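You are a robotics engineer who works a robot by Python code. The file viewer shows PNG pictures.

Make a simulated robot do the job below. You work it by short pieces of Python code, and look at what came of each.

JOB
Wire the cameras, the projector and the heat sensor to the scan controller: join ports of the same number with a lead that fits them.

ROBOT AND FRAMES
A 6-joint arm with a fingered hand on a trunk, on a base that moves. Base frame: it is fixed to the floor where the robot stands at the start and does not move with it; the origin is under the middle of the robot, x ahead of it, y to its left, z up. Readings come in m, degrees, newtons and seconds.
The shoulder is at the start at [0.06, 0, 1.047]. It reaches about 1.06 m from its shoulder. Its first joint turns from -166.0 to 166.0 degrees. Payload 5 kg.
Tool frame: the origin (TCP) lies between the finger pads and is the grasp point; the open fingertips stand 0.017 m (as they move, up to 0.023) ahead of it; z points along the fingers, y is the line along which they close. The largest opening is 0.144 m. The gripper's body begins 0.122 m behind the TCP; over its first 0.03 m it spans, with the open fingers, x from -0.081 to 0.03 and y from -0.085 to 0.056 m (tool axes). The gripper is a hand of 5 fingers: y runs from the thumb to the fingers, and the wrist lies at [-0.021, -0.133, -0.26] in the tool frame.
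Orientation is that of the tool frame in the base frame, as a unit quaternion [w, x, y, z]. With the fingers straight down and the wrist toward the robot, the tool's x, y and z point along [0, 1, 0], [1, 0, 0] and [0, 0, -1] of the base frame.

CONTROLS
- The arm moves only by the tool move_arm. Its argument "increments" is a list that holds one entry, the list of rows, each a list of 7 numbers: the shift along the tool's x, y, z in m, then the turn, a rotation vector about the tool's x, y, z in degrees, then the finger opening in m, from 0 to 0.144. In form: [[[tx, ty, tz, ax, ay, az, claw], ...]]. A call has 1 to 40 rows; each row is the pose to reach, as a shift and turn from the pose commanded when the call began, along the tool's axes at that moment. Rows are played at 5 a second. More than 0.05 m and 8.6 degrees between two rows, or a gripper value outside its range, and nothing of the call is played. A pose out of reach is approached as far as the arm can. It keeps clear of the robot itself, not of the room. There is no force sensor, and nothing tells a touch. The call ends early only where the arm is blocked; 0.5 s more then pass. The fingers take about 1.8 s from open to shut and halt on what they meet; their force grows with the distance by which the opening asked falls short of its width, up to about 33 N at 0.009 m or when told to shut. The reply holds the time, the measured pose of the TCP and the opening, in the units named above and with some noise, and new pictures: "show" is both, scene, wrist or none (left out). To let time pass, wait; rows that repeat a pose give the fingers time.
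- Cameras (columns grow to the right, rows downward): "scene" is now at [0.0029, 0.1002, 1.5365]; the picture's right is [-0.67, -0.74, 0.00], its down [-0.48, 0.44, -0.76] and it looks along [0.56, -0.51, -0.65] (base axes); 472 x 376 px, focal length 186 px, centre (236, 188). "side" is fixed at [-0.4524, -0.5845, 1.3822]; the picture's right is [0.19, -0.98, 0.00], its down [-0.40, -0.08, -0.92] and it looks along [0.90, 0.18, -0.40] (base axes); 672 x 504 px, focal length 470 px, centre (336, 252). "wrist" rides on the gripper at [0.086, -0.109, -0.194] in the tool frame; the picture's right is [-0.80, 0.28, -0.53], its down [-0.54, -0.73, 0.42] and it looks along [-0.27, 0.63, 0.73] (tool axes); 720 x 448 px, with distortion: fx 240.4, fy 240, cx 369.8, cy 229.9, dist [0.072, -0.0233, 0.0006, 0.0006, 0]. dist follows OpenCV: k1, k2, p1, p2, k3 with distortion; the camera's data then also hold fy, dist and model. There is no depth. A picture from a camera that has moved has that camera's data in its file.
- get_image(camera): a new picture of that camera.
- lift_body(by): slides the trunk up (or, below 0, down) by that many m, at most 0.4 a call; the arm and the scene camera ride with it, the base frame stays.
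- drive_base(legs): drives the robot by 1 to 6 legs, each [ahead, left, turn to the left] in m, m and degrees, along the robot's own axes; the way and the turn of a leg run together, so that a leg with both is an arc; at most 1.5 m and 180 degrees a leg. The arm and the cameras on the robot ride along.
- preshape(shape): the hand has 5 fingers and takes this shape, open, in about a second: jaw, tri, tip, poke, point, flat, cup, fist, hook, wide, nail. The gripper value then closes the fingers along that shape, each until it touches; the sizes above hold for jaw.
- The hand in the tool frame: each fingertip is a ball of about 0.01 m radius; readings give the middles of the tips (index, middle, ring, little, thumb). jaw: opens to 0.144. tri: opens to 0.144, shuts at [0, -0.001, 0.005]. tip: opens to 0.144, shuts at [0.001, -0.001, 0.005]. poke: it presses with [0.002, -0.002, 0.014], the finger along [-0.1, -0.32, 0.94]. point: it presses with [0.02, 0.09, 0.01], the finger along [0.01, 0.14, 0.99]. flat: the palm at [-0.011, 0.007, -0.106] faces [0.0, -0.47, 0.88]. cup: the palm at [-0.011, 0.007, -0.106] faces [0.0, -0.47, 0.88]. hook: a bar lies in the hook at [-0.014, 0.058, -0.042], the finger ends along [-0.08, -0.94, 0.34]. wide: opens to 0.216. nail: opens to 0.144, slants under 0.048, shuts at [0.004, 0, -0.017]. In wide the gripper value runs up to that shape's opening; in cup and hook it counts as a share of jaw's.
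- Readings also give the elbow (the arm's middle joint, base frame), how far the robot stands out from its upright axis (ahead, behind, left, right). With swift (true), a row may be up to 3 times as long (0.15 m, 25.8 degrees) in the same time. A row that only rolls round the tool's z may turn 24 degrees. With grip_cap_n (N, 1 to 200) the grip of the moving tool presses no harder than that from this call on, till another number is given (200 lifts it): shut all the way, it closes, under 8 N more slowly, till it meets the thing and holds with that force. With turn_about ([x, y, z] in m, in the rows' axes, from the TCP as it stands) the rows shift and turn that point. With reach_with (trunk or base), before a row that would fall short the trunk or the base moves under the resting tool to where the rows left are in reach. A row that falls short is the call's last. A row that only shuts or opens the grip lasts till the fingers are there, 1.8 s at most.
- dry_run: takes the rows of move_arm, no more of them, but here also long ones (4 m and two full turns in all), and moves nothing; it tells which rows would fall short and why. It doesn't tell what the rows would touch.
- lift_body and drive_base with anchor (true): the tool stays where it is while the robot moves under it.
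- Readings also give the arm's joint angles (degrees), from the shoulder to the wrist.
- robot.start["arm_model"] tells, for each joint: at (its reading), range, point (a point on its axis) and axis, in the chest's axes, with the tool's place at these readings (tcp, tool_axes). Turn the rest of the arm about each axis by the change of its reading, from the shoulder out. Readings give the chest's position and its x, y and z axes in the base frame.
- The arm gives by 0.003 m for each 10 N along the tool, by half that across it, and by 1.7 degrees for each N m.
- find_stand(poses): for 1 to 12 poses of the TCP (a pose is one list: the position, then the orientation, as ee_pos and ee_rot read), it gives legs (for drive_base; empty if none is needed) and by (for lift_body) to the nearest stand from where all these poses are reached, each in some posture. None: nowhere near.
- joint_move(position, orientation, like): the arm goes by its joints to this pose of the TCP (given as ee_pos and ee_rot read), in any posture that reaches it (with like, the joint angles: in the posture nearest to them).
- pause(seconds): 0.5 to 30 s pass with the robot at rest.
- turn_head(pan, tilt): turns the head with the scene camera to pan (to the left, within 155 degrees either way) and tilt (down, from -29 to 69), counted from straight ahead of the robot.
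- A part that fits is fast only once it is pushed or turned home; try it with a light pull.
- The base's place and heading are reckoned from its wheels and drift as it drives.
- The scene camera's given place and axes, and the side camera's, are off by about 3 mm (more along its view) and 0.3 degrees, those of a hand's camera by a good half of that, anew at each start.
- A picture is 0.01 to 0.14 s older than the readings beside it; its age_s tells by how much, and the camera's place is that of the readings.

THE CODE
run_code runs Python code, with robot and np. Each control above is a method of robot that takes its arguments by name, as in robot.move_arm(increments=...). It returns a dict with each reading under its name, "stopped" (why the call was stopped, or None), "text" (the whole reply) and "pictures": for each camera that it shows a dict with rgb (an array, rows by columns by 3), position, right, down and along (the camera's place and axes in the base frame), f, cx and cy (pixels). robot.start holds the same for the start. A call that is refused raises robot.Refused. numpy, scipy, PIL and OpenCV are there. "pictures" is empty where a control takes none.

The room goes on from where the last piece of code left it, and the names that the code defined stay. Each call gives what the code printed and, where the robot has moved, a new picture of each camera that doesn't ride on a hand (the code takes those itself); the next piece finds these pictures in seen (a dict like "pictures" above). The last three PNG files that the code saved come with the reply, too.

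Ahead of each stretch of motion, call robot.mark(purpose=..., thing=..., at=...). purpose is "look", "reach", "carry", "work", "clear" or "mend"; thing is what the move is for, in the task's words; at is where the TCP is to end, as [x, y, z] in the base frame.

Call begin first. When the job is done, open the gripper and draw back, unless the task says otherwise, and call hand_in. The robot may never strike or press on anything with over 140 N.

Request:
begin()

```text
The code runs in /workdir/runs/start0.
t: 0.0
ee_pos: [0.4701, 0.2239, 1.0914]
ee_rot: [0.0, 0.707, 0.707, 0.0]
opening: 0.144
shape: jaw
fingertips: [[0.0088, 0.0812, 0.0053], [-0.0165, 0.0827, 0.0066], [-0.0389, 0.0823, 0.0004], [-0.0605, 0.0802, -0.0255], [0.0, -0.0836, 0.0029]]
joint angles: [-36.2, -17.4, 0.0, 119.1, -43.3, 58.9, 33.0]
elbow: [0.0048, -0.0429, 1.3961]
trunk travel left (down, up): [-0.456, 0.134]
robot x, y, heading: [0.0008, 0.0029, 0.2]
stands out: [0.577, 0.319, 0.329, 0.319]
chest position: [0.0001, 0.0004, 1.0465]
chest axes: [[1.0, 0.0, -0.0003], [0.0, 1.0, -0.0008], [0.0003, 0.0008, 1.0]]
head pan, tilt: [-42.3, 40.7]
at 0 s; pictures: scene, side
```

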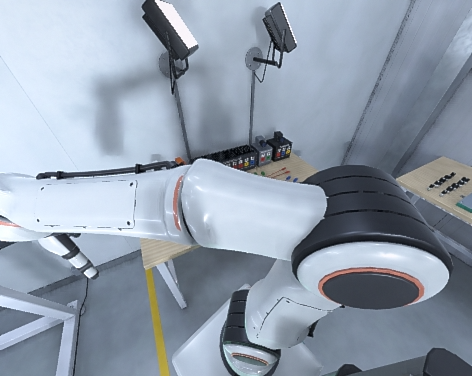

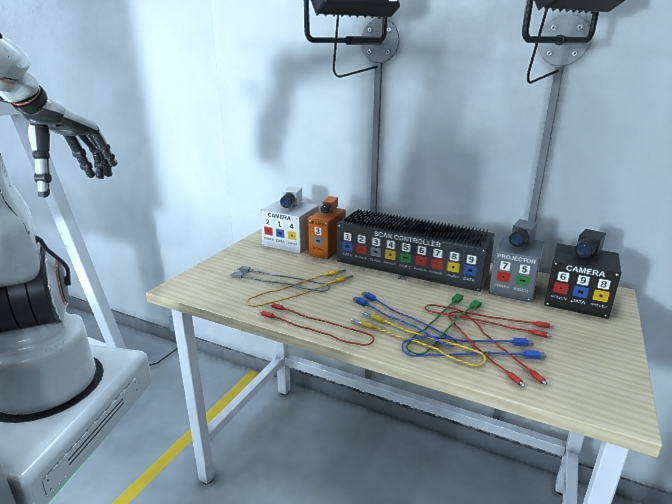

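```python
from PIL import Image
import cv2
s=robot.start
for k,v in s.items():
    if k!='pictures': print(k, v)
for k,p in s['pictures'].items():
    print(k,{a:b for a,b in p.items() if a!='rgb'})
im=s['pictures']['side']['rgb']
Image.fromarray(im[170:410,210:650]).resize((1760,960),Image.LANCZOS).save('side_zoom.png')
```

```text
stopped None
text t: 0.0
ee_pos: [0.4701, 0.2239, 1.0914]
ee_rot: [0.0, 0.707, 0.707, 0.0]
opening: 0.144
shape: jaw
fingertips: [[0.0088, 0.0812, 0.0053], [-0.0165, 0.0827, 0.0066], [-0.0389, 0.0823, 0.0004], [-0.0605, 0.0802, -0.0255], [0.0, -0.0836, 0.0029]]
joint angles: [-36.2, -17.4, 0.0, 119.1, -43.3, 58.9, 33.0]
elbow: [0.0048, -0.0429, 1.3961]
trunk travel left (down, up): [-0.456, 0.134]
robot x, y, heading: [0.0008, 0.0029, 0.2]
stands out: [0.577, 0.319, 0.329, 0.319]
chest position: [0.0001, 0.0004, 1.0465]
chest axes: [[1.0, 0.0, -0.0003], [0.0, 1.0, -0.0008], [0.0003, 0.0008, 1.0]]
head pan, tilt: [-42.3, 40.7]
t 0.0
ee_pos [0.4701, 0.2239, 1.0914]
ee_rot [0.0, 0.707, 0.707, 0.0]
opening 0.144
shape jaw
fingertips [[0.0088, 0.0812, 0.0053], [-0.0165, 0.0827, 0.0066], [-0.0389, 0.0823, 0.0004], [-0.0605, 0.0802, -0.0255], [0.0, -0.0836, 0.0029]]
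joint angles [-36.2, -17.4, 0.0, 119.1, -43.3, 58.9, 33.0]
elbow [0.0048, -0.0429, 1.3961]
trunk travel left (down, up) [-0.456, 0.134]
robot x, y, heading [0.0008, 0.0029, 0.2]
stands out [0.577, 0.319, 0.329, 0.319]
chest position [0.0001, 0.0004, 1.0465]
chest axes [[1.0, 0.0, -0.0003], [0.0, 1.0, -0.0008], [0.0003, 0.0008, 1.0]]
head pan, tilt [-42.3, 40.7]
arm_model {'at': [-36.23, -17.36, 0.0, 119.11, -43.26, 58.85, 32.95], 'range': [[-164.0, 164.0], [-84.0, 118.0], [0.0, 0.0], [2.0, 147.0], [-164.0, 164.0], [-164.0, 164.0], [-172.0, 172.0]], 'point': [[0.0598, -0.0007, -0.1714], [0.0597, -0.0008, 0.0003], [0.0342, -0.0196, 0.1015], [0.0047, -0.0414, 0.3495], [0.1148, 0.0393, 0.3612], [0.3351, 0.2008, 0.3046], [0.3772, 0.2008, 0.2487]], 'axis': [[0.0003, 0.0008, -1.0], [-0.5911, 0.8066, 0.0005], [0.0, 0.0, 0.0], [-0.5911, 0.8066, 0.0005], [0.7898, 0.5788, -0.203], [-0.075, 0.7272, -0.6823], [0.6021, 0.0008, -0.7984]], 'slides': [False, False, False, False, False, False, False], 'tcp': [0.4685, 0.2223, 0.0444], 'tool_axes': [[-0.0001, 1.0, 0.0009], [1.0, 0.0001, 0.0003], [0.0003, 0.0009, -1.0]]}
scene {'position': array([0.0029, 0.1002, 1.5365]), 'right': array([-0.6727, -0.74  ,  0.0008]), 'down': array([-0.4825,  0.4379, -0.7586]), 'along': array([ 0.561 , -0.5106, -0.6516]), 'f': 186.2, 'cx': 236.0, 'cy': 188.0, 'age_s': 0.022}
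wrist {'position': array([0.361 , 0.3104, 1.2854]), 'right': array([ 0.283 , -0.7962,  0.5347]), 'down': array([-0.7269, -0.5417, -0.4221]), 'along': array([ 0.6257, -0.2691, -0.7321]), 'f': 240.4, 'cx': 369.8, 'cy': 229.9, 'fy': 240.0, 'dist': array([ 0.072 , -0.0233,  0.0006,  0.0006,  0.    ]), 'model': 'radial', 'age_s': 0.033}
side {'position': array([-0.4524, -0.5845,  1.3822]), 'right': array([ 0.1938, -0.981 ,  0.    ]), 'down': array([-0.3952, -0.0781, -0.9153]), 'along': array([ 0.8979,  0.1774, -0.4029]), 'f': 470.5, 'cx': 336.0, 'cy': 252.0, 'age_s': 0.032}
at 0 s; pictures: side_zoom.png
```

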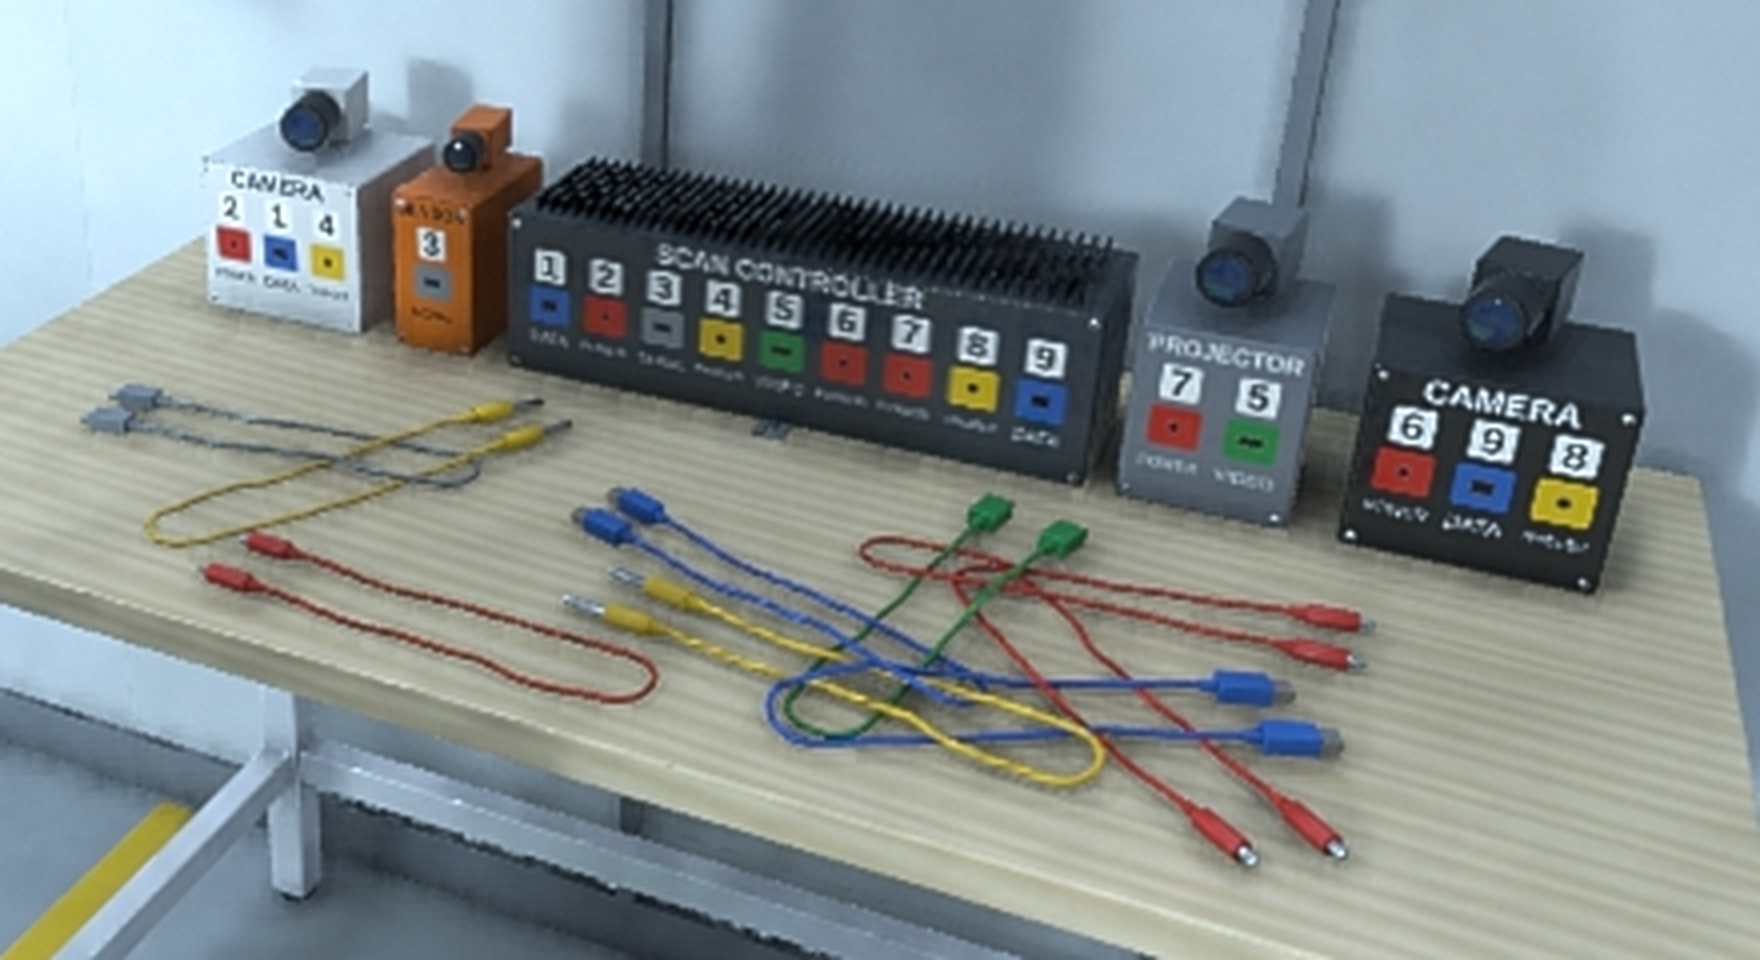

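```python
from scipy.spatial.transform import Rotation as Rot
from scipy.optimize import least_squares
np.set_printoptions(precision=4,suppress=True,linewidth=160)
def ray(p,u,v):
    if 'dist' in p and p.get('dist') is not None:
        K=np.array([[p['f'],0,p['cx']],[0,p.get('fy',p['f']),p['cy']],[0,0,1]])
        xy=cv2.undistortPointsIter(np.array([[[u,v]]],float),K,np.array(p['dist'],float),None,None,(3,50,1e-9))[0,0]
    else:
        xy=np.array([(u-p['cx'])/p['f'],(v-p['cy'])/p['f']])
    d=xy[0]*np.array(p['right'])+xy[1]*np.array(p['down'])+np.array(p['along'])
    return np.array(p['position']),d/np.linalg.norm(d)
def onz(p,u,v,z):
    o,d=ray(p,u,v); return o+d*(z-o[2])/d[2]
def proj(p,X):
    X=np.atleast_2d(np.array(X,float))-np.array(p['position'])
    x=X@np.array(p['right']);y=X@np.array(p['down']);z=X@np.array(p['along'])
    x=x/z;y=y/z
    if 'dist' in p and p.get('dist') is not None:
        k1,k2,p1,p2,k3=p['dist'];r2=x*x+y*y;g=1+k1*r2+k2*r2**2+k3*r2**3
        x,y=x*g+2*p1*x*y+p2*(r2+2*x*x),y*g+p1*(r2+2*y*y)+2*p2*x*y
    return np.stack([p['cx']+p['f']*x,p['cy']+p.get('fy',p['f'])*y],1)
sd=s['pictures']['side']
print(onz(sd,205,483,0),onz(sd,284,392,0))
for z in [0.65,0.7,0.75,0.8]:
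    print(z,[onz(sd,*uv,z) for uv in [(147,293),(660,447),(635,290),(177,312)]])
w=robot.get_image(camera='wrist')
print(w.keys())
Image.fromarray(w['pictures']['wrist']['rgb']).save('w.png')
ims=[robot.get_image(camera='side')['pictures']['side']['rgb'].astype(float) for i in range(8)]
print(np.std(ims,axis=0).mean())
sd['avg']=np.mean(ims,0).astype(np.uint8)
Image.fromarray(sd['avg']).resize((1344,1008),Image.LANCZOS).save('side2.png')
print(w['t'])
```

```text
[0.6016 0.084  0.    ] [ 1.101 -0.047  0.   ]
0.65 [array([0.7394, 0.2721, 0.65  ]), array([ 0.3597, -1.0811,  0.65  ]), array([ 1.0665, -1.2791,  0.65  ]), array([0.6495, 0.1186, 0.65  ])]
0.7 [array([0.658 , 0.2136, 0.7   ]), array([ 0.3042, -1.0472,  0.7   ]), array([ 0.9628, -1.2317,  0.7   ]), array([0.5743, 0.0706, 0.7   ])]
0.75 [array([0.5766, 0.1551, 0.75  ]), array([ 0.2488, -1.0133,  0.75  ]), array([ 0.8591, -1.1842,  0.75  ]), array([0.499 , 0.0226, 0.75  ])]
0.8 [array([0.4952, 0.0966, 0.8   ]), array([ 0.1933, -0.9793,  0.8   ]), array([ 0.7553, -1.1368,  0.8   ]), array([ 0.4238, -0.0255,  0.8   ])]
dict_keys(['stopped', 'text', 'taken', 'pictures'])
0.7303057032441904
Traceback (most recent call last):
  File "code2", line 34, in <module>
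    print(w['t'])
          ~^^^^^
KeyError: 't'
at 0 s; pictures: w.png, side2.png
```

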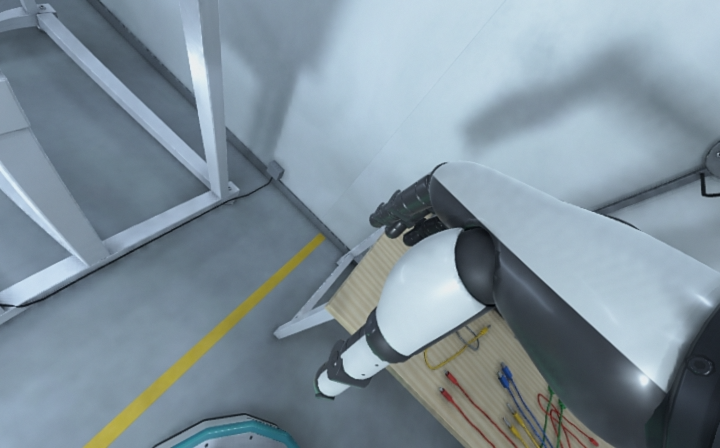

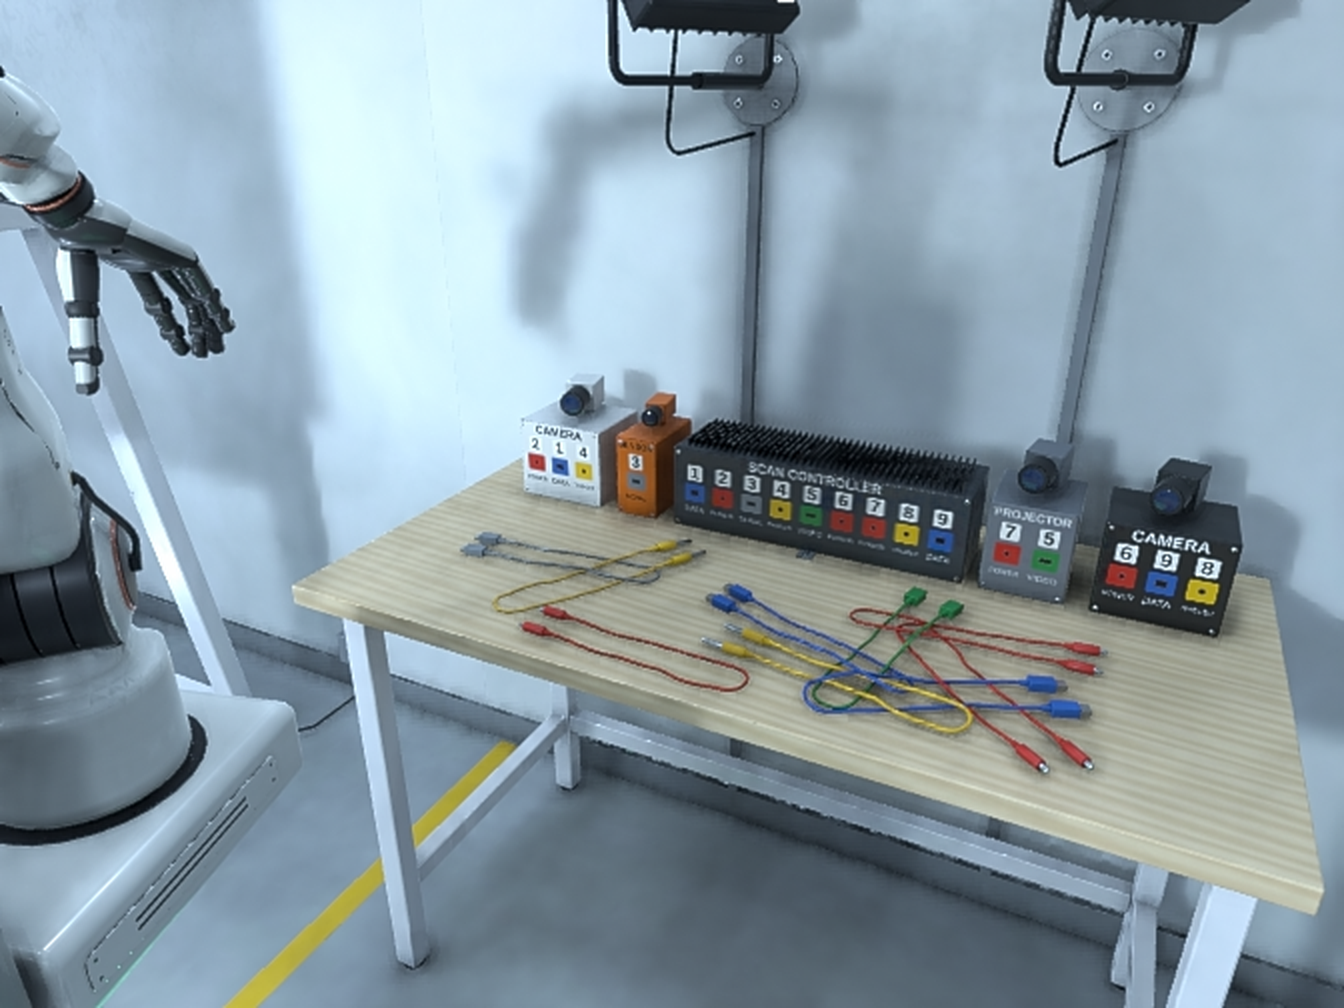

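```python
def tri(obs):
    A=np.zeros((3,3));b=np.zeros(3);R=[]
    for p,u,v in obs:
        o,d=ray(p,u,v);M=np.eye(3)-np.outer(d,d);A+=M;b+=M@o;R.append((o,M))
    X=np.linalg.solve(A,b)
    return X,[round(float(np.linalg.norm(M@(X-o))),4) for o,M in R]
def zoom(p,x0,y0,x1,y1,k,name,key='rgb',grid=10,marks=None):
    im=p[key] if isinstance(p,dict) else p
    x0,y0,x1,y1=[int(round(a)) for a in (x0,y0,x1,y1)]
    H,W=im.shape[:2]
    x0=max(x0,0);y0=max(y0,0);x1=min(x1,W);y1=min(y1,H)
    z=cv2.resize(np.ascontiguousarray(im[y0:y1,x0:x1]),None,fx=k,fy=k,interpolation=cv2.INTER_CUBIC)
    # ticks: pixel centre convention u -> (u-x0+.5)*k
    if grid:
        for u in range((x0//grid+1)*grid,x1,grid):
            X=int((u-x0+.5)*k);cv2.line(z,(X,0),(X,8),(255,0,255),1);cv2.line(z,(X,z.shape[0]-8),(X,z.shape[0]),(255,0,255),1)
            if u%(2*grid)==0 or k*grid>50: cv2.putText(z,str(u),(X-14,22),0,0.45,(255,0,255),1,cv2.LINE_AA)
        for v in range((y0//grid+1)*grid,y1,grid):
            Y=int((v-y0+.5)*k);cv2.line(z,(0,Y),(8,Y),(255,0,255),1);cv2.line(z,(z.shape[1]-8,Y),(z.shape[1],Y),(255,0,255),1)
            if v%(2*grid)==0 or k*grid>50: cv2.putText(z,str(v),(10,Y+5),0,0.45,(255,0,255),1,cv2.LINE_AA)
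    if marks is not None:
        for m in marks:
            X=int((m[0]-x0+.5)*k);Y=int((m[1]-y0+.5)*k)
            cv2.drawMarker(z,(X,Y),(0,255,255),cv2.MARKER_CROSS,9,1)
    if name: Image.fromarray(z).save(name)
    return z
def snap(cam,n=4):
    ps=[robot.get_image(camera=cam)['pictures'][cam] for i in range(n)]
    p=dict(ps[-1]);p['rgb']=np.mean([q['rgb'].astype(float) for q in ps],0).round().astype(np.uint8)
    for k in ['position','right','down','along']: p[k]=np.mean([q[k] for q in ps],0)
    return p
w0=snap('wrist');sc0=snap('scene');sd=snap('side',8)
print(tri([(sd,146.5,293),(w0,328,307),(sc0,145,268)]))
zoom(w0,300,200,620,448,4,'w.png');zoom(sc0,130,120,330,280,6,'sc.png')
```

```text
(array([0.5491, 0.1378, 0.7615]), [0.0046, 0.0062, 0.0077])
at 0 s; pictures: w.png, sc.png
```

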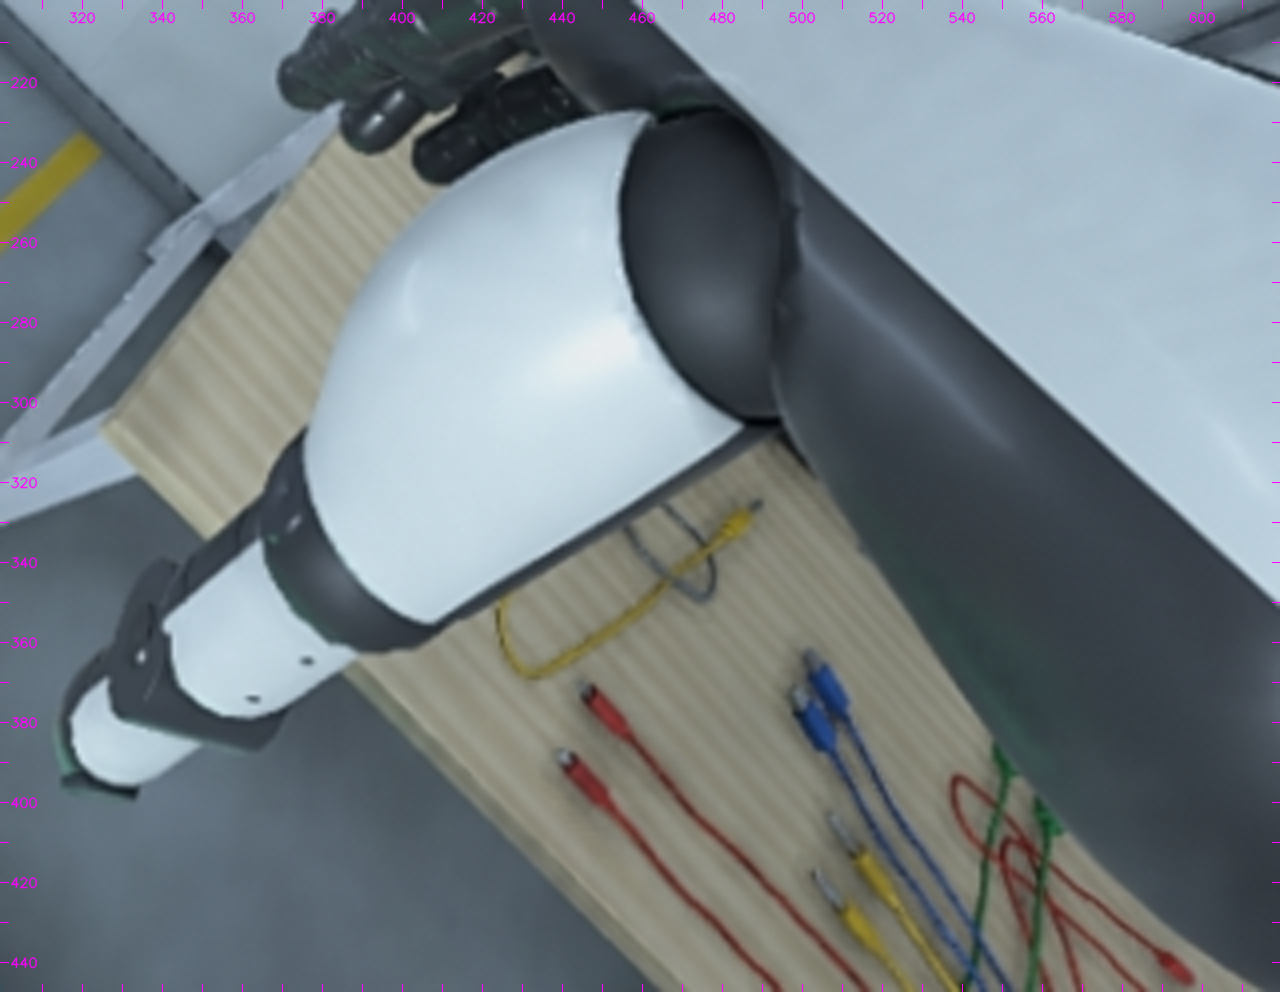

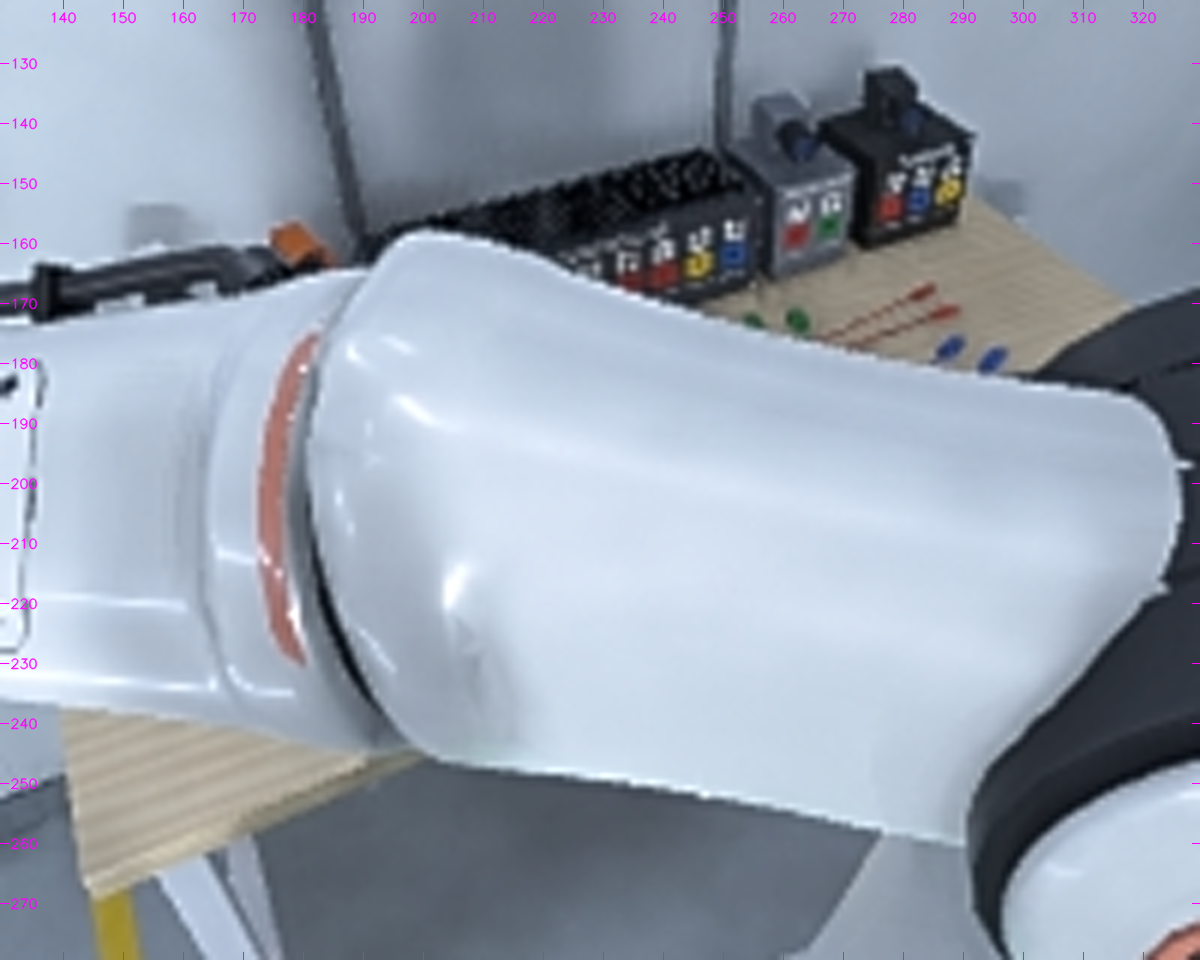

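```python
zoom(sd,225,180,425,350,7,'a.png');zoom(sd,340,210,630,400,6,'b.png')
```

```text
at 0 s; pictures: a.png, b.png
```

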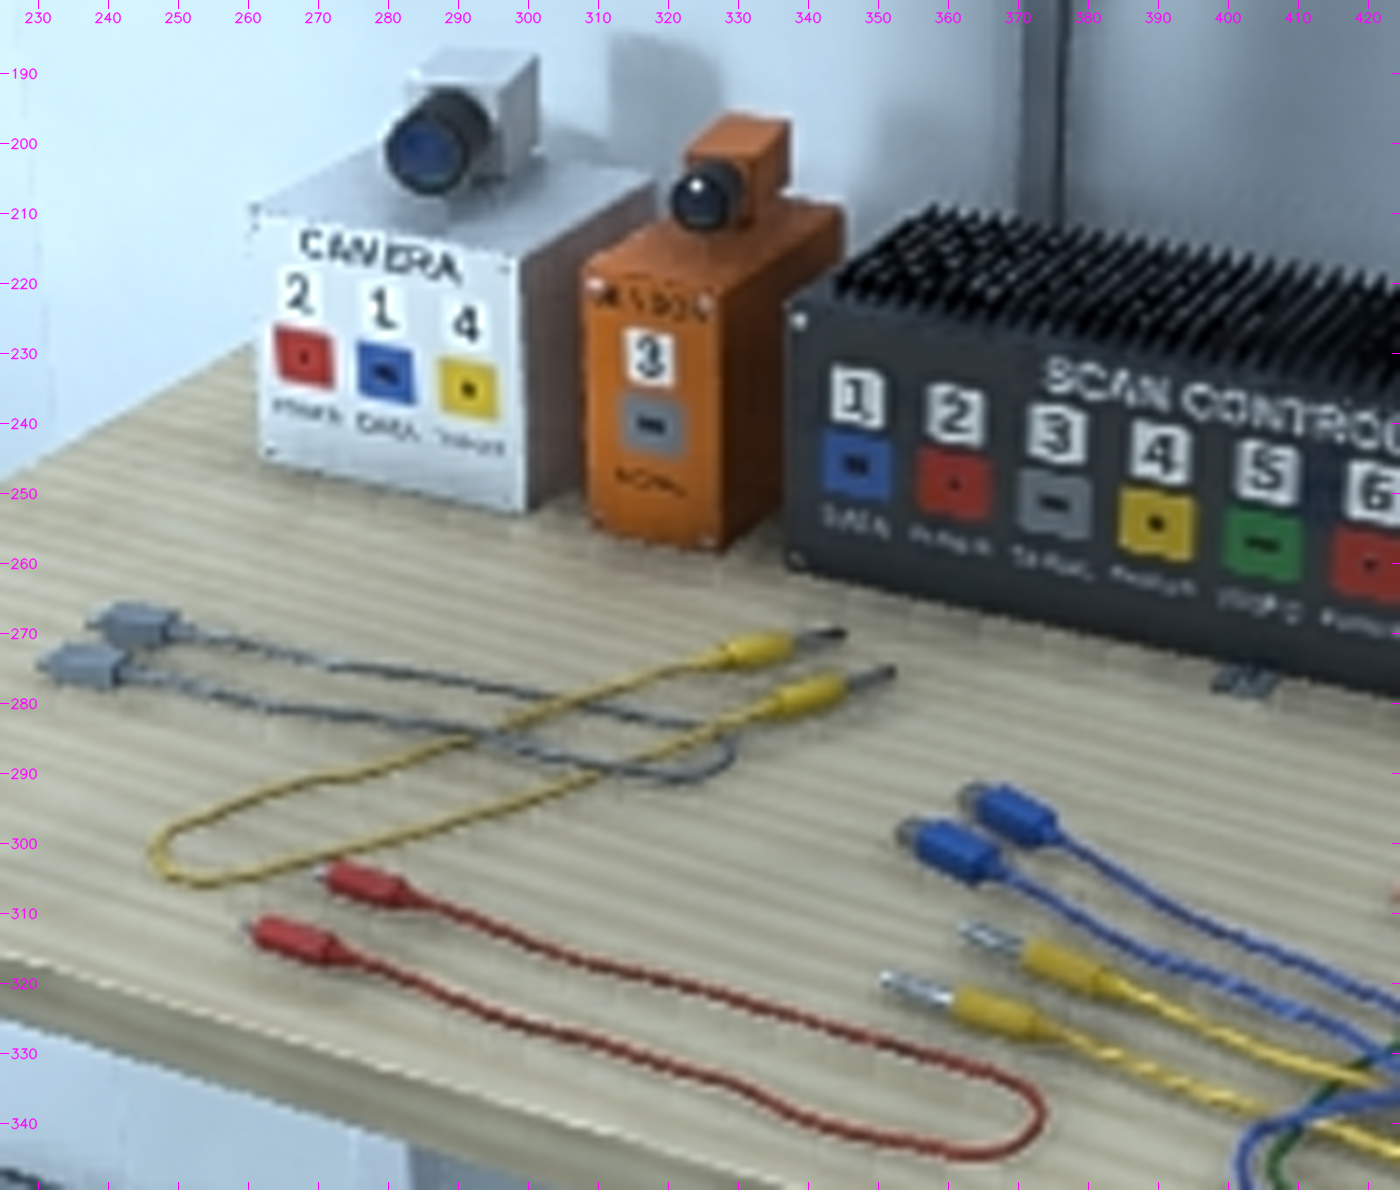

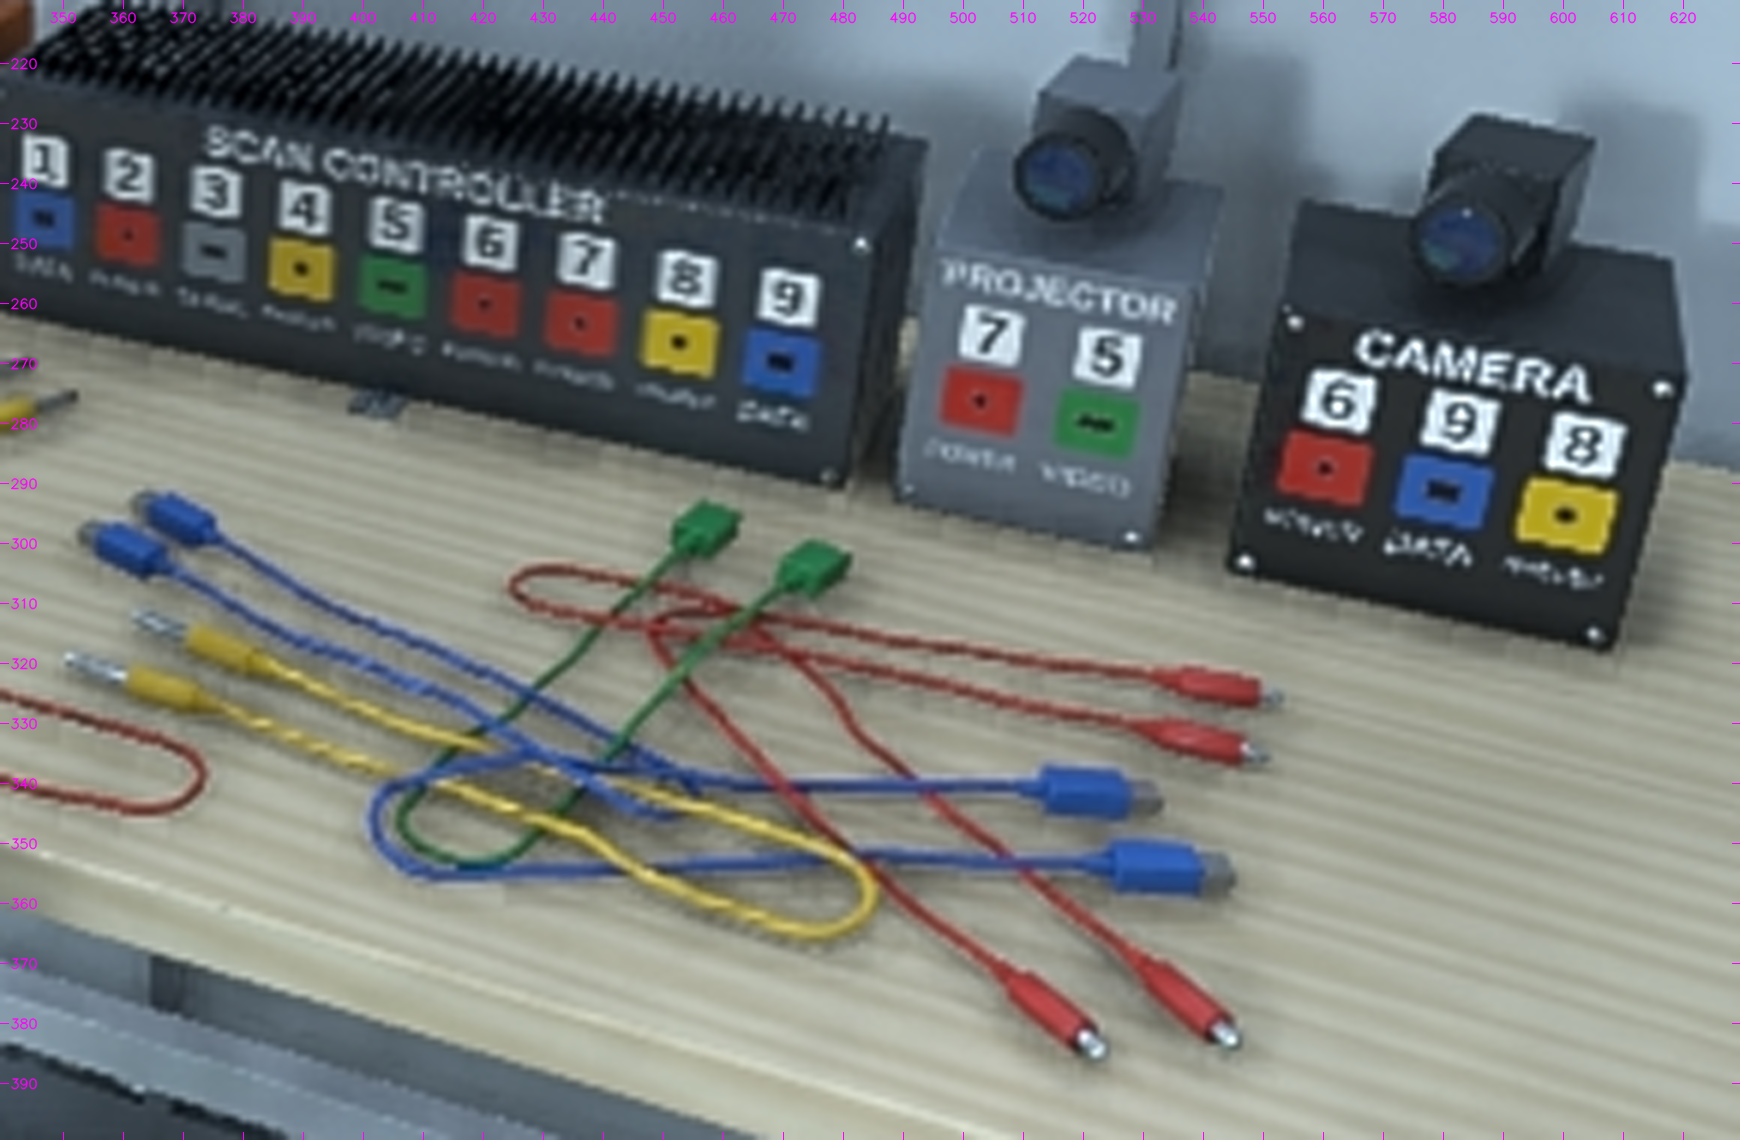

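```python
A=lambda X,Y:(225+X/7-.5,180+Y/7-.5)
B=lambda X,Y:(340+X/6-.5,210+Y/6-.5)
W=lambda X,Y:(300+X/4-.5,200+Y/4-.5)
S=lambda X,Y:(130+X/6-.5,120+Y/6-.5)
for a,b in [(A(295,940),W(583,779)),(A(365,882),W(604,711)),(A(950,851),W(813,726)),(A(1015,815),W(829,690)),(A(995,1012),W(858,923)),(A(1065,965),W(876,872)),(A(810,695),W(737,524)),(B(1218,686),W(1175,967))]:
    print(tri([(sd,*a),(w0,*b)]))
print()
for a,b in [(B(1566,515),S(951,189)),(B(1443,492),S(921,200)),(B(1325,468),S(890,208)),(B(1095,422),S(829,226)),(B(980,401),S(797,235)),(B(780,361),S(735,254)),(B(679,343),S(699,264)),(B(1085,792),S(950,349)),(B(1158,867),S(992,359)),(B(1218,686),S(924,292))]:
    print(tri([(sd,*a),(sc0,*b)]))
```

```text
(array([ 0.5018, -0.2194,  0.7698]), [0.0017, 0.0017])
(array([ 0.5431, -0.2322,  0.7714]), [0.0017, 0.0017])
(array([ 0.6079, -0.4386,  0.771 ]), [0.0014, 0.0014])
(array([ 0.6391, -0.4589,  0.7717]), [0.0011, 0.0011])
(array([ 0.5029, -0.47  ,  0.7709]), [0.0008, 0.0008])
(array([ 0.5366, -0.4905,  0.7726]), [0.0002, 0.0002])
(array([ 0.7223, -0.3638,  0.7709]), [0.0018, 0.0018])
(array([ 0.5879, -0.8833,  0.7697]), [0.0006, 0.0006])

(array([ 0.6568, -1.0218,  0.8315]), [0.0059, 0.0059])
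(array([ 0.6696, -0.9785,  0.829 ]), [0.0043, 0.0043])
(array([ 0.6845, -0.9364,  0.8279]), [0.0042, 0.0042])
(array([ 0.7068, -0.8478,  0.829 ]), [0.0038, 0.0038])
(array([ 0.717 , -0.8017,  0.8302]), [0.0044, 0.0044])
(array([ 0.7375, -0.7176,  0.8312]), [0.0036, 0.0036])
(array([ 0.7524, -0.6741,  0.8292]), [0.0038, 0.0038])
(array([ 0.5002, -0.8209,  0.7746]), [0.0038, 0.0038])
(array([ 0.458 , -0.84  ,  0.7741]), [0.0044, 0.0044])
(array([ 0.5836, -0.8837,  0.7781]), [0.005, 0.005])
at 0 s; pictures: none, as the robot has not moved
```

```python
ZT=0.765
c1=onz(sd,146.5,293,ZT);c2=onz(sd,660.5,448,ZT);c3=onz(sd,635,290,ZT)
print(c1,c2,c3,np.degrees(np.arctan2(*(c1-c2)[[1,0]]))-90,np.degrees(np.arctan2(*(c3-c2)[[1,0]])))
TH=np.radians(np.degrees(np.arctan2(*(c1-c2)[[1,0]]))-90)
RB=Rot.from_euler('z',TH).as_matrix()   # bench->base
toB=lambda X:np.array(X)@RB
frB=lambda X:np.array(X)@RB.T
print(toB(c1),toB(c2),toB(c3))
def topview(p,z,x0,x1,y0,y1,res,name=None,grid=0.05,marks=None):
    xs=np.arange(x1,x0,-res);ys=np.arange(y1,y0,-res)
    XX,YY=np.meshgrid(xs,ys,indexing='ij')
    P=frB(np.stack([XX.ravel(),YY.ravel(),np.full(XX.size,z)],1))
    uv=proj(p,P).reshape(len(xs),len(ys),2).astype(np.float32)
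    im=cv2.remap(p['rgb'],uv[...,0],uv[...,1],cv2.INTER_CUBIC)
    if grid:
        for x in np.arange(np.ceil(x0/grid)*grid,x1,grid):
            r=int(round((x1-x)/res));cv2.line(im,(0,r),(12,r),(255,0,255),1);cv2.putText(im,'%.2f'%x,(14,r+4),0,0.45,(255,0,255),1,cv2.LINE_AA)
            for y in np.arange(np.ceil(y0/grid)*grid,y1,grid):
                cv2.drawMarker(im,(int(round((y1-y)/res)),r),(255,0,255),cv2.MARKER_CROSS,4,1)
        for y in np.arange(np.ceil(y0/grid)*grid,y1,grid):
            c=int(round((y1-y)/res));cv2.line(im,(c,0),(c,12),(255,0,255),1);cv2.putText(im,'%.2f'%y,(c-20,26),0,0.45,(255,0,255),1,cv2.LINE_AA)
    if marks is not None:
        for m in marks: cv2.drawMarker(im,(int(round((y1-m[1])/res)),int(round((x1-m[0])/res))),(0,255,255),cv2.MARKER_CROSS,9,1)
    if name: Image.fromarray(im).save(name)
    return im
topview(sd,0.771,0.45,1.0,-0.92,0.3,0.0007,'top.png')
for a in [A(258,462),A(525,512),A(588,535),A(722,555),A(786,570),B(845,490),B(895,503),B(1148,551),B(1228,574),B(1611,654)]:
    print(toB(onz(sd,*a,ZT)))
```

```text
[0.5519 0.1389 0.765 ] [ 0.2299 -1.003   0.765 ] [ 0.8279 -1.17    0.765 ] -15.748706311485961 -15.60251434867592
[0.4935 0.2835 0.765 ] [ 0.4935 -0.9029  0.765 ] [ 1.1144 -0.9014  0.765 ]
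[0.9081 0.1978 0.765 ]
[0.9151 0.0528 0.765 ]
[0.9058 0.0138 0.765 ]
[ 0.914 -0.051  0.765]
[ 0.9128 -0.084   0.765 ]
[ 0.9149 -0.5233  0.765 ]
[ 0.9127 -0.546   0.765 ]
[ 0.9182 -0.653   0.765 ]
[ 0.9127 -0.6861  0.765 ]
[ 0.9141 -0.8323  0.765 ]
at 0 s; pictures: top.png
```

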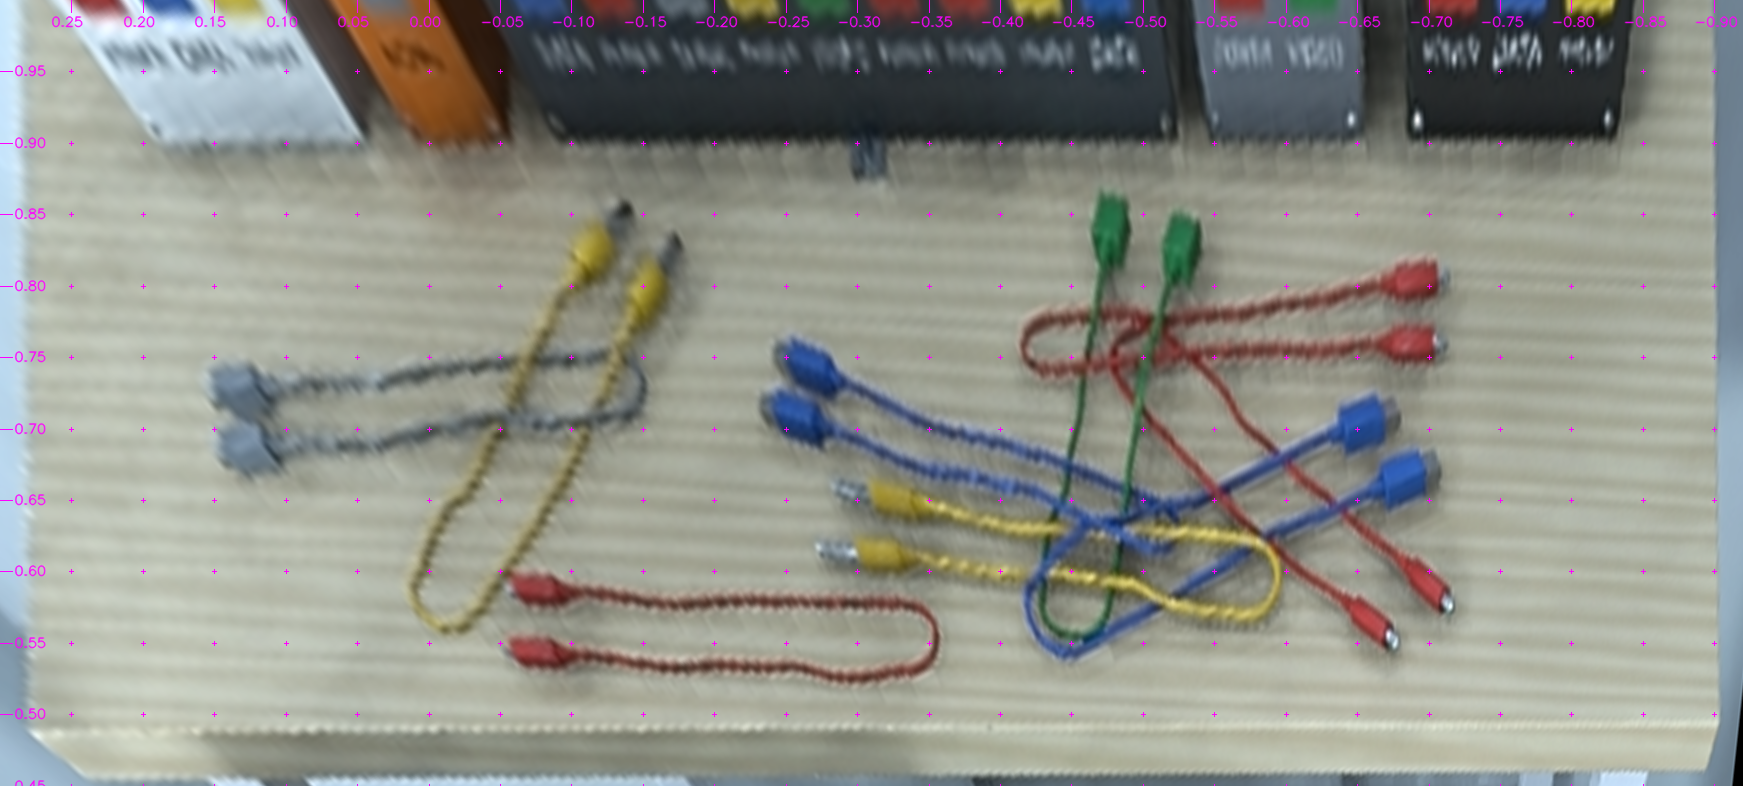

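```python
import time
def onx(p,u,v,x):
    o,d=ray(p,u,v);o=toB(o);d=toB(d);return o+d*(x-o[0])/d[0]
pp={'L2':A(304,357),'L1':A(386,372),'L4':A(468,389),'S3':A(652,425),'C1':A(855,464),'C2':A(954,484),'C3':A(1054,502),'C4':A(1156,523),'C5':A(1262,543),'C6':A(1370,565),'C7':B(580,323),'C8':B(679,343),'C9':B(780,361),'P7':B(980,401),'P5':B(1095,422),'R6':B(1325,468),'R9':B(1443,492),'R8':B(1566,515)}
port0={k:onx(sd,*v,0.912) for k,v in pp.items()}
for k,v in port0.items(): print(k,v)
print('tops',onx(sd,*A(250,208),0.912),onx(sd,*A(786,297),0.912),onx(sd,*B(1690,372),0.912),onx(sd,*B(1462,240),0.912),onx(sd,*B(1055,177),0.912))
T=lambda X,Y:np.array([1.0-Y*0.0007,0.3-X*0.0007])
pl={'gy_a':((236,388),(205,386)),'gy_b':((246,447),(215,448)),'y1_a':((592,252),(628,203)),'y1_b':((648,292),(678,236)),'r1_a':((538,590),(505,586)),'r1_b':((537,652),(503,650)),
'b1_a':((810,366),(775,350)),'b1_b':((796,415),(760,403)),'y2_a':((895,499),(835,486)),'y2_b':((880,554),(815,547)),'g_a':((1111,226),(1113,190)),'g_b':((1182,245),(1187,210)),
'r2_a':((1415,279),(1450,274)),'r2_b':((1412,344),(1447,342)),'b2_a':((1363,421),(1400,405)),'b2_b':((1402,476),(1440,462)),'r3_a':((1427,583),(1453,610)),'r3_b':((1372,620),(1398,645))}
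plug0={}
for k,(a,b) in pl.items():
    c=T(*a);d=T(*b)-c;plug0[k]=(c,np.degrees(np.arctan2(d[1],d[0])));print(k,c,round(plug0[k][1]))
am=s['arm_model'];Q0=np.array(am['at']);PT=np.array(am['point']);AX=np.array(am['axis']);RG=np.array(am['range'])
R0=np.array(am['tool_axes']).T;T0=np.array(am['tcp'])
JI=[0,1,3,4,5,6]
def rotm(a,t):
    K=np.array([[0,-a[2],a[1]],[a[2],0,-a[0]],[-a[1],a[0],0]]);return np.eye(3)+np.sin(t)*K+(1-np.cos(t))*K@K
AXn={j:AX[j]/np.linalg.norm(AX[j]) for j in JI}
def fk(q,full=False):
    R=np.eye(3);t=np.zeros(3);pts=[];axs=[]
    for j in JI:
        pts.append(R@PT[j]+t);axs.append(R@AXn[j])
        Rj=rotm(AXn[j],np.radians(q[j]-Q0[j]));t=t+R@(PT[j]-Rj@PT[j]);R=R@Rj
    if full: return R@T0+t,R@R0,np.array(pts),np.array(axs)
    return R@T0+t,R@R0
def ik(p,R,q,it=60):
    q=np.array(q,float)
    for i in range(it):
        p1,R1,pts,axs=fk(q,True)
        e=np.r_[p-p1,0.3*Rot.from_matrix(R@R1.T).as_rotvec()]
        if np.linalg.norm(e)<1e-4: break
        J=np.vstack([np.cross(axs,p1-pts).T,0.3*axs.T])
        dq=np.linalg.solve(J.T@J+2e-5*np.eye(6),J.T@e)
        m=np.abs(dq).max()
        if m>0.35: dq*=0.35/m
        q[JI]+=np.degrees(dq);q=np.clip(q,RG[:,0],RG[:,1])
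    return q,np.linalg.norm(e),(np.linalg.svd(J)[1][-1] if i>0 else 0.1)
print(fk(Q0,True))
```

```text
L2 [0.912  0.1699 0.8225]
L1 [0.912  0.124  0.8231]
L4 [0.912  0.0793 0.8227]
S3 [ 0.912  -0.0172  0.8227]
C1 [ 0.912  -0.1179  0.8232]
C2 [ 0.912  -0.165   0.8229]
C3 [ 0.912  -0.2112  0.8236]
C4 [ 0.912  -0.2571  0.8232]
C5 [ 0.912  -0.3035  0.8236]
C6 [ 0.912  -0.3495  0.8232]
C7 [ 0.912  -0.3957  0.8233]
C8 [ 0.912  -0.4421  0.823 ]
C9 [ 0.912  -0.4879  0.8239]
P7 [ 0.912  -0.5751  0.8235]
P5 [ 0.912  -0.6229  0.8243]
R6 [ 0.912  -0.7142  0.8238]
R9 [ 0.912  -0.759   0.8235]
R8 [ 0.912 -0.804  0.824]
tops [0.912  0.1952 0.8924] [ 0.912  -0.0843  0.8947] [ 0.912  -0.8329  0.895 ] [ 0.912 -0.745  0.934] [ 0.912  -0.5905  0.9327]
gy_a [0.7284 0.1348] 86
gy_b [0.6871 0.1278] 92
y1_a [ 0.8236 -0.1144] -36
y1_b [ 0.7956 -0.1536] -28
r1_a [ 0.587  -0.0766] 83
r1_b [ 0.5436 -0.0759] 87
b1_a [ 0.7438 -0.267 ] 65
b1_b [ 0.7095 -0.2572] 72
y2_a [ 0.6507 -0.3265] 78
y2_b [ 0.6122 -0.316 ] 84
g_a [ 0.8418 -0.4777] -3
g_b [ 0.8285 -0.5274] -8
r2_a [ 0.8047 -0.6905] -82
r2_b [ 0.7592 -0.6884] -87
b2_a [ 0.7053 -0.6541] -67
b2_b [ 0.6668 -0.6814] -70
r3_a [ 0.5919 -0.6989] -136
r3_b [ 0.566  -0.6604] -134
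(array([0.4685, 0.2223, 0.0444]), array([[-0.0001,  1.    ,  0.0003],
       [ 1.    ,  0.0001,  0.0009],
       [ 0.0009,  0.0003, -1.    ]]), array([[ 0.0598, -0.0007, -0.1714],
       [ 0.0597, -0.0008,  0.0003],
       [ 0.0047, -0.0414,  0.3495],
       [ 0.1148,  0.0393,  0.3612],
       [ 0.3351,  0.2008,  0.3046],
       [ 0.3772,  0.2008,  0.2487]]), array([[ 0.0003,  0.0008, -1.    ],
       [-0.5911,  0.8066,  0.0005],
       [-0.5911,  0.8066,  0.0005],
       [ 0.7898,  0.5788, -0.203 ],
       [-0.075 ,  0.7272, -0.6823],
       [ 0.6021,  0.0008, -0.7984]]))
at 0 s; pictures: none, as the robot has not moved
```

```python
def Rtool(yaw,tilt=0,roll=0):
    # bench frame; tool x along yaw, z down; tilt>0 leans the wrist back (tool z gains +x); roll about the plug axis
    R=np.array([[1,0,0],[0,-1,0],[0,0,-1.]])
    return Rot.from_euler('z',yaw,degrees=True).as_matrix()@Rot.from_euler('x',roll,degrees=True).as_matrix()@Rot.from_euler('y',-tilt,degrees=True).as_matrix()@R
print(Rtool(0,30))
def follow(q,p0,y0,p1,y1,st,tilt=0,n=6):
    Rh=Rot.from_euler('z',st[2],degrees=True).as_matrix();c=np.array([st[0],st[1],st[3]])
    worst=0;sm=1;qs=[]
    for t in np.linspace(0,1,n+1)[1:]:
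        p=p0+(p1-p0)*t;R=Rtool(y0+(y1-y0)*t,tilt)
        q,e,sv=ik(Rh.T@(p-c),Rh.T@R,q,25);worst=max(worst,e);sm=min(sm,sv);qs.append(q)
    return q,worst,sm
def evalstand(st,tilt=0,verbose=False):
    Rh=Rot.from_euler('z',st[2],degrees=True).as_matrix();c=np.array([st[0],st[1],st[3]])
    ps=Rh@T0+c;home=np.array([0.8,-0.3,0.9])
    qh,e,sm=follow(Q0,ps,90+st[2],home,0,st,tilt,10)
    bad=[]
    if verbose: print('home',qh.round(),e)
    for k,v in port0.items():
        q,e,sm=follow(qh,home,0,v-np.array([0.02,0,0]),0,st,tilt,4)
        if verbose: print(k,q.round(),round(e,4),round(sm,3))
        if e>1e-3: bad.append(k)
    for k,(c_,y) in plug0.items():
        q,e,sm=follow(qh,home,0,np.r_[c_,0.775],y,st,tilt,8)
        if verbose: print(k,q.round(),round(e,4),round(sm,3))
        if e>1e-3: bad.append(k)
    return bad
for bx in [0.1,0.17,0.24]:
    for by in [-0.1,-0.2,-0.3]:
        for z in [0.85,1.0]:
            print(bx,by,z,evalstand((bx,by,0,z)))
```

```text
[[ 0.866  0.     0.5  ]
 [ 0.    -1.     0.   ]
 [ 0.5    0.    -0.866]]
0.1 -0.1 0.85 ['L2', 'L1', 'L4', 'S3', 'C8', 'C9', 'P7', 'P5', 'R6', 'R9', 'R8', 'r2_a', 'r2_b', 'b2_a', 'b2_b', 'r3_a', 'r3_b']
0.1 -0.1 1.0 ['L2', 'L1', 'L4', 'P7', 'P5', 'R6', 'R9', 'R8', 'r1_a', 'r1_b', 'r2_a', 'r2_b', 'b2_a', 'b2_b', 'r3_a', 'r3_b']
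0.1 -0.2 0.85 ['L2', 'L1', 'L4', 'S3', 'C1', 'P7', 'P5', 'R6', 'R9', 'R8', 'y1_a', 'r2_a', 'r2_b', 'b2_a', 'b2_b', 'r3_a', 'r3_b']
0.1 -0.2 1.0 ['L2', 'L1', 'L4', 'S3', 'P5', 'R6', 'R9', 'R8', 'r1_b', 'r2_a', 'r2_b', 'r3_a']
0.1 -0.3 0.85 ['L2', 'L1', 'L4', 'S3', 'C1', 'C2', 'C3', 'P5', 'R6', 'R9', 'R8', 'y1_a', 'r2_a', 'r2_b', 'r3_a']
0.1 -0.3 1.0 ['L2', 'L1', 'L4', 'S3', 'C1', 'R9', 'R8', 'y1_a', 'r2_a', 'r2_b']
0.17 -0.1 0.85 ['L2', 'L1', 'P5', 'R6', 'R9', 'R8', 'r1_a', 'r1_b', 'r2_a', 'r2_b', 'b2_a', 'b2_b', 'r3_a', 'r3_b']
0.17 -0.1 1.0 ['R6', 'R9', 'R8', 'r1_a', 'r1_b', 'r2_a', 'r2_b', 'r3_a', 'r3_b']
0.17 -0.2 0.85 ['L2', 'L1', 'L4', 'R6', 'R9', 'R8', 'r1_b', 'r2_a', 'r2_b', 'r3_a']
0.17 -0.2 1.0 ['L2', 'L1', 'R9', 'R8', 'r1_a', 'r1_b', 'y2_b', 'r2_a', 'r2_b']
0.17 -0.3 0.85 ['L2', 'L1', 'L4', 'S3', 'R8', 'y1_a', 'r2_a', 'r2_b']
0.17 -0.3 1.0 ['L2', 'L1', 'L4', 'r1_b', 'y2_a', 'y2_b', 'r2_a']
0.24 -0.1 0.85 ['R6', 'R9', 'R8', 'r1_a', 'r1_b', 'r2_a', 'r2_b', 'r3_a', 'r3_b']
0.24 -0.1 1.0 ['R9', 'R8', 'r1_a', 'r1_b', 'y2_b', 'r2_a', 'r2_b', 'r3_a']
0.24 -0.2 0.85 ['L2', 'L1', 'R8', 'r1_a', 'r1_b', 'y2_b', 'r2_a', 'r2_b', 'r3_a']
0.24 -0.2 1.0 ['r1_a', 'r1_b', 'b1_b', 'y2_a', 'y2_b', 'r2_a']
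0.24 -0.3 0.85 ['L2', 'L1', 'L4', 'y2_a', 'y2_b']
0.24 -0.3 1.0 ['L2', 'L1', 'L4', 'r1_a', 'r1_b', 'b1_b', 'y2_a', 'y2_b']
at 0 s; pictures: none, as the robot has not moved
```

```python
robot.mark(purpose='reach',thing='first lead plug',at=[float(a) for a in frB([0.82,-0.114,0.775])])
r=robot.preshape(shape='nail')
print(r['text'])
w1=snap('wrist');sd1=snap('side')
zoom(w1,260,120,620,448,3,'w.png');zoom(sd1,0,60,160,220,6,'a.png')
```

```text
t: 0.9
ee_pos: [0.47, 0.2236, 1.0918]
ee_rot: [0.0, 0.708, 0.706, -0.001]
opening: 0.14
shape: nail
fingertips: [[0.0001, 0.0761, 0.0057], [-0.013, -0.005, -0.0608], [-0.036, -0.0098, -0.0726], [-0.0513, -0.0121, -0.081], [0.0, -0.0836, 0.0029]]
joint angles: [-36.3, -17.4, 0.0, 119.1, -43.4, 59.0, 33.0]
elbow: [0.0048, -0.0429, 1.3961]
trunk travel left (down, up): [-0.456, 0.134]
robot x, y, heading: [0.0008, 0.0029, 0.2]
stands out: [0.559, 0.319, 0.329, 0.319]
chest position: [0.0, 0.0004, 1.0465]
chest axes: [[1.0, 0.0, -0.0002], [0.0, 1.0, -0.0008], [0.0002, 0.0008, 1.0]]
head pan, tilt: [-42.3, 40.7]
at 1 s; pictures: scene, side, w.png, a.png
```

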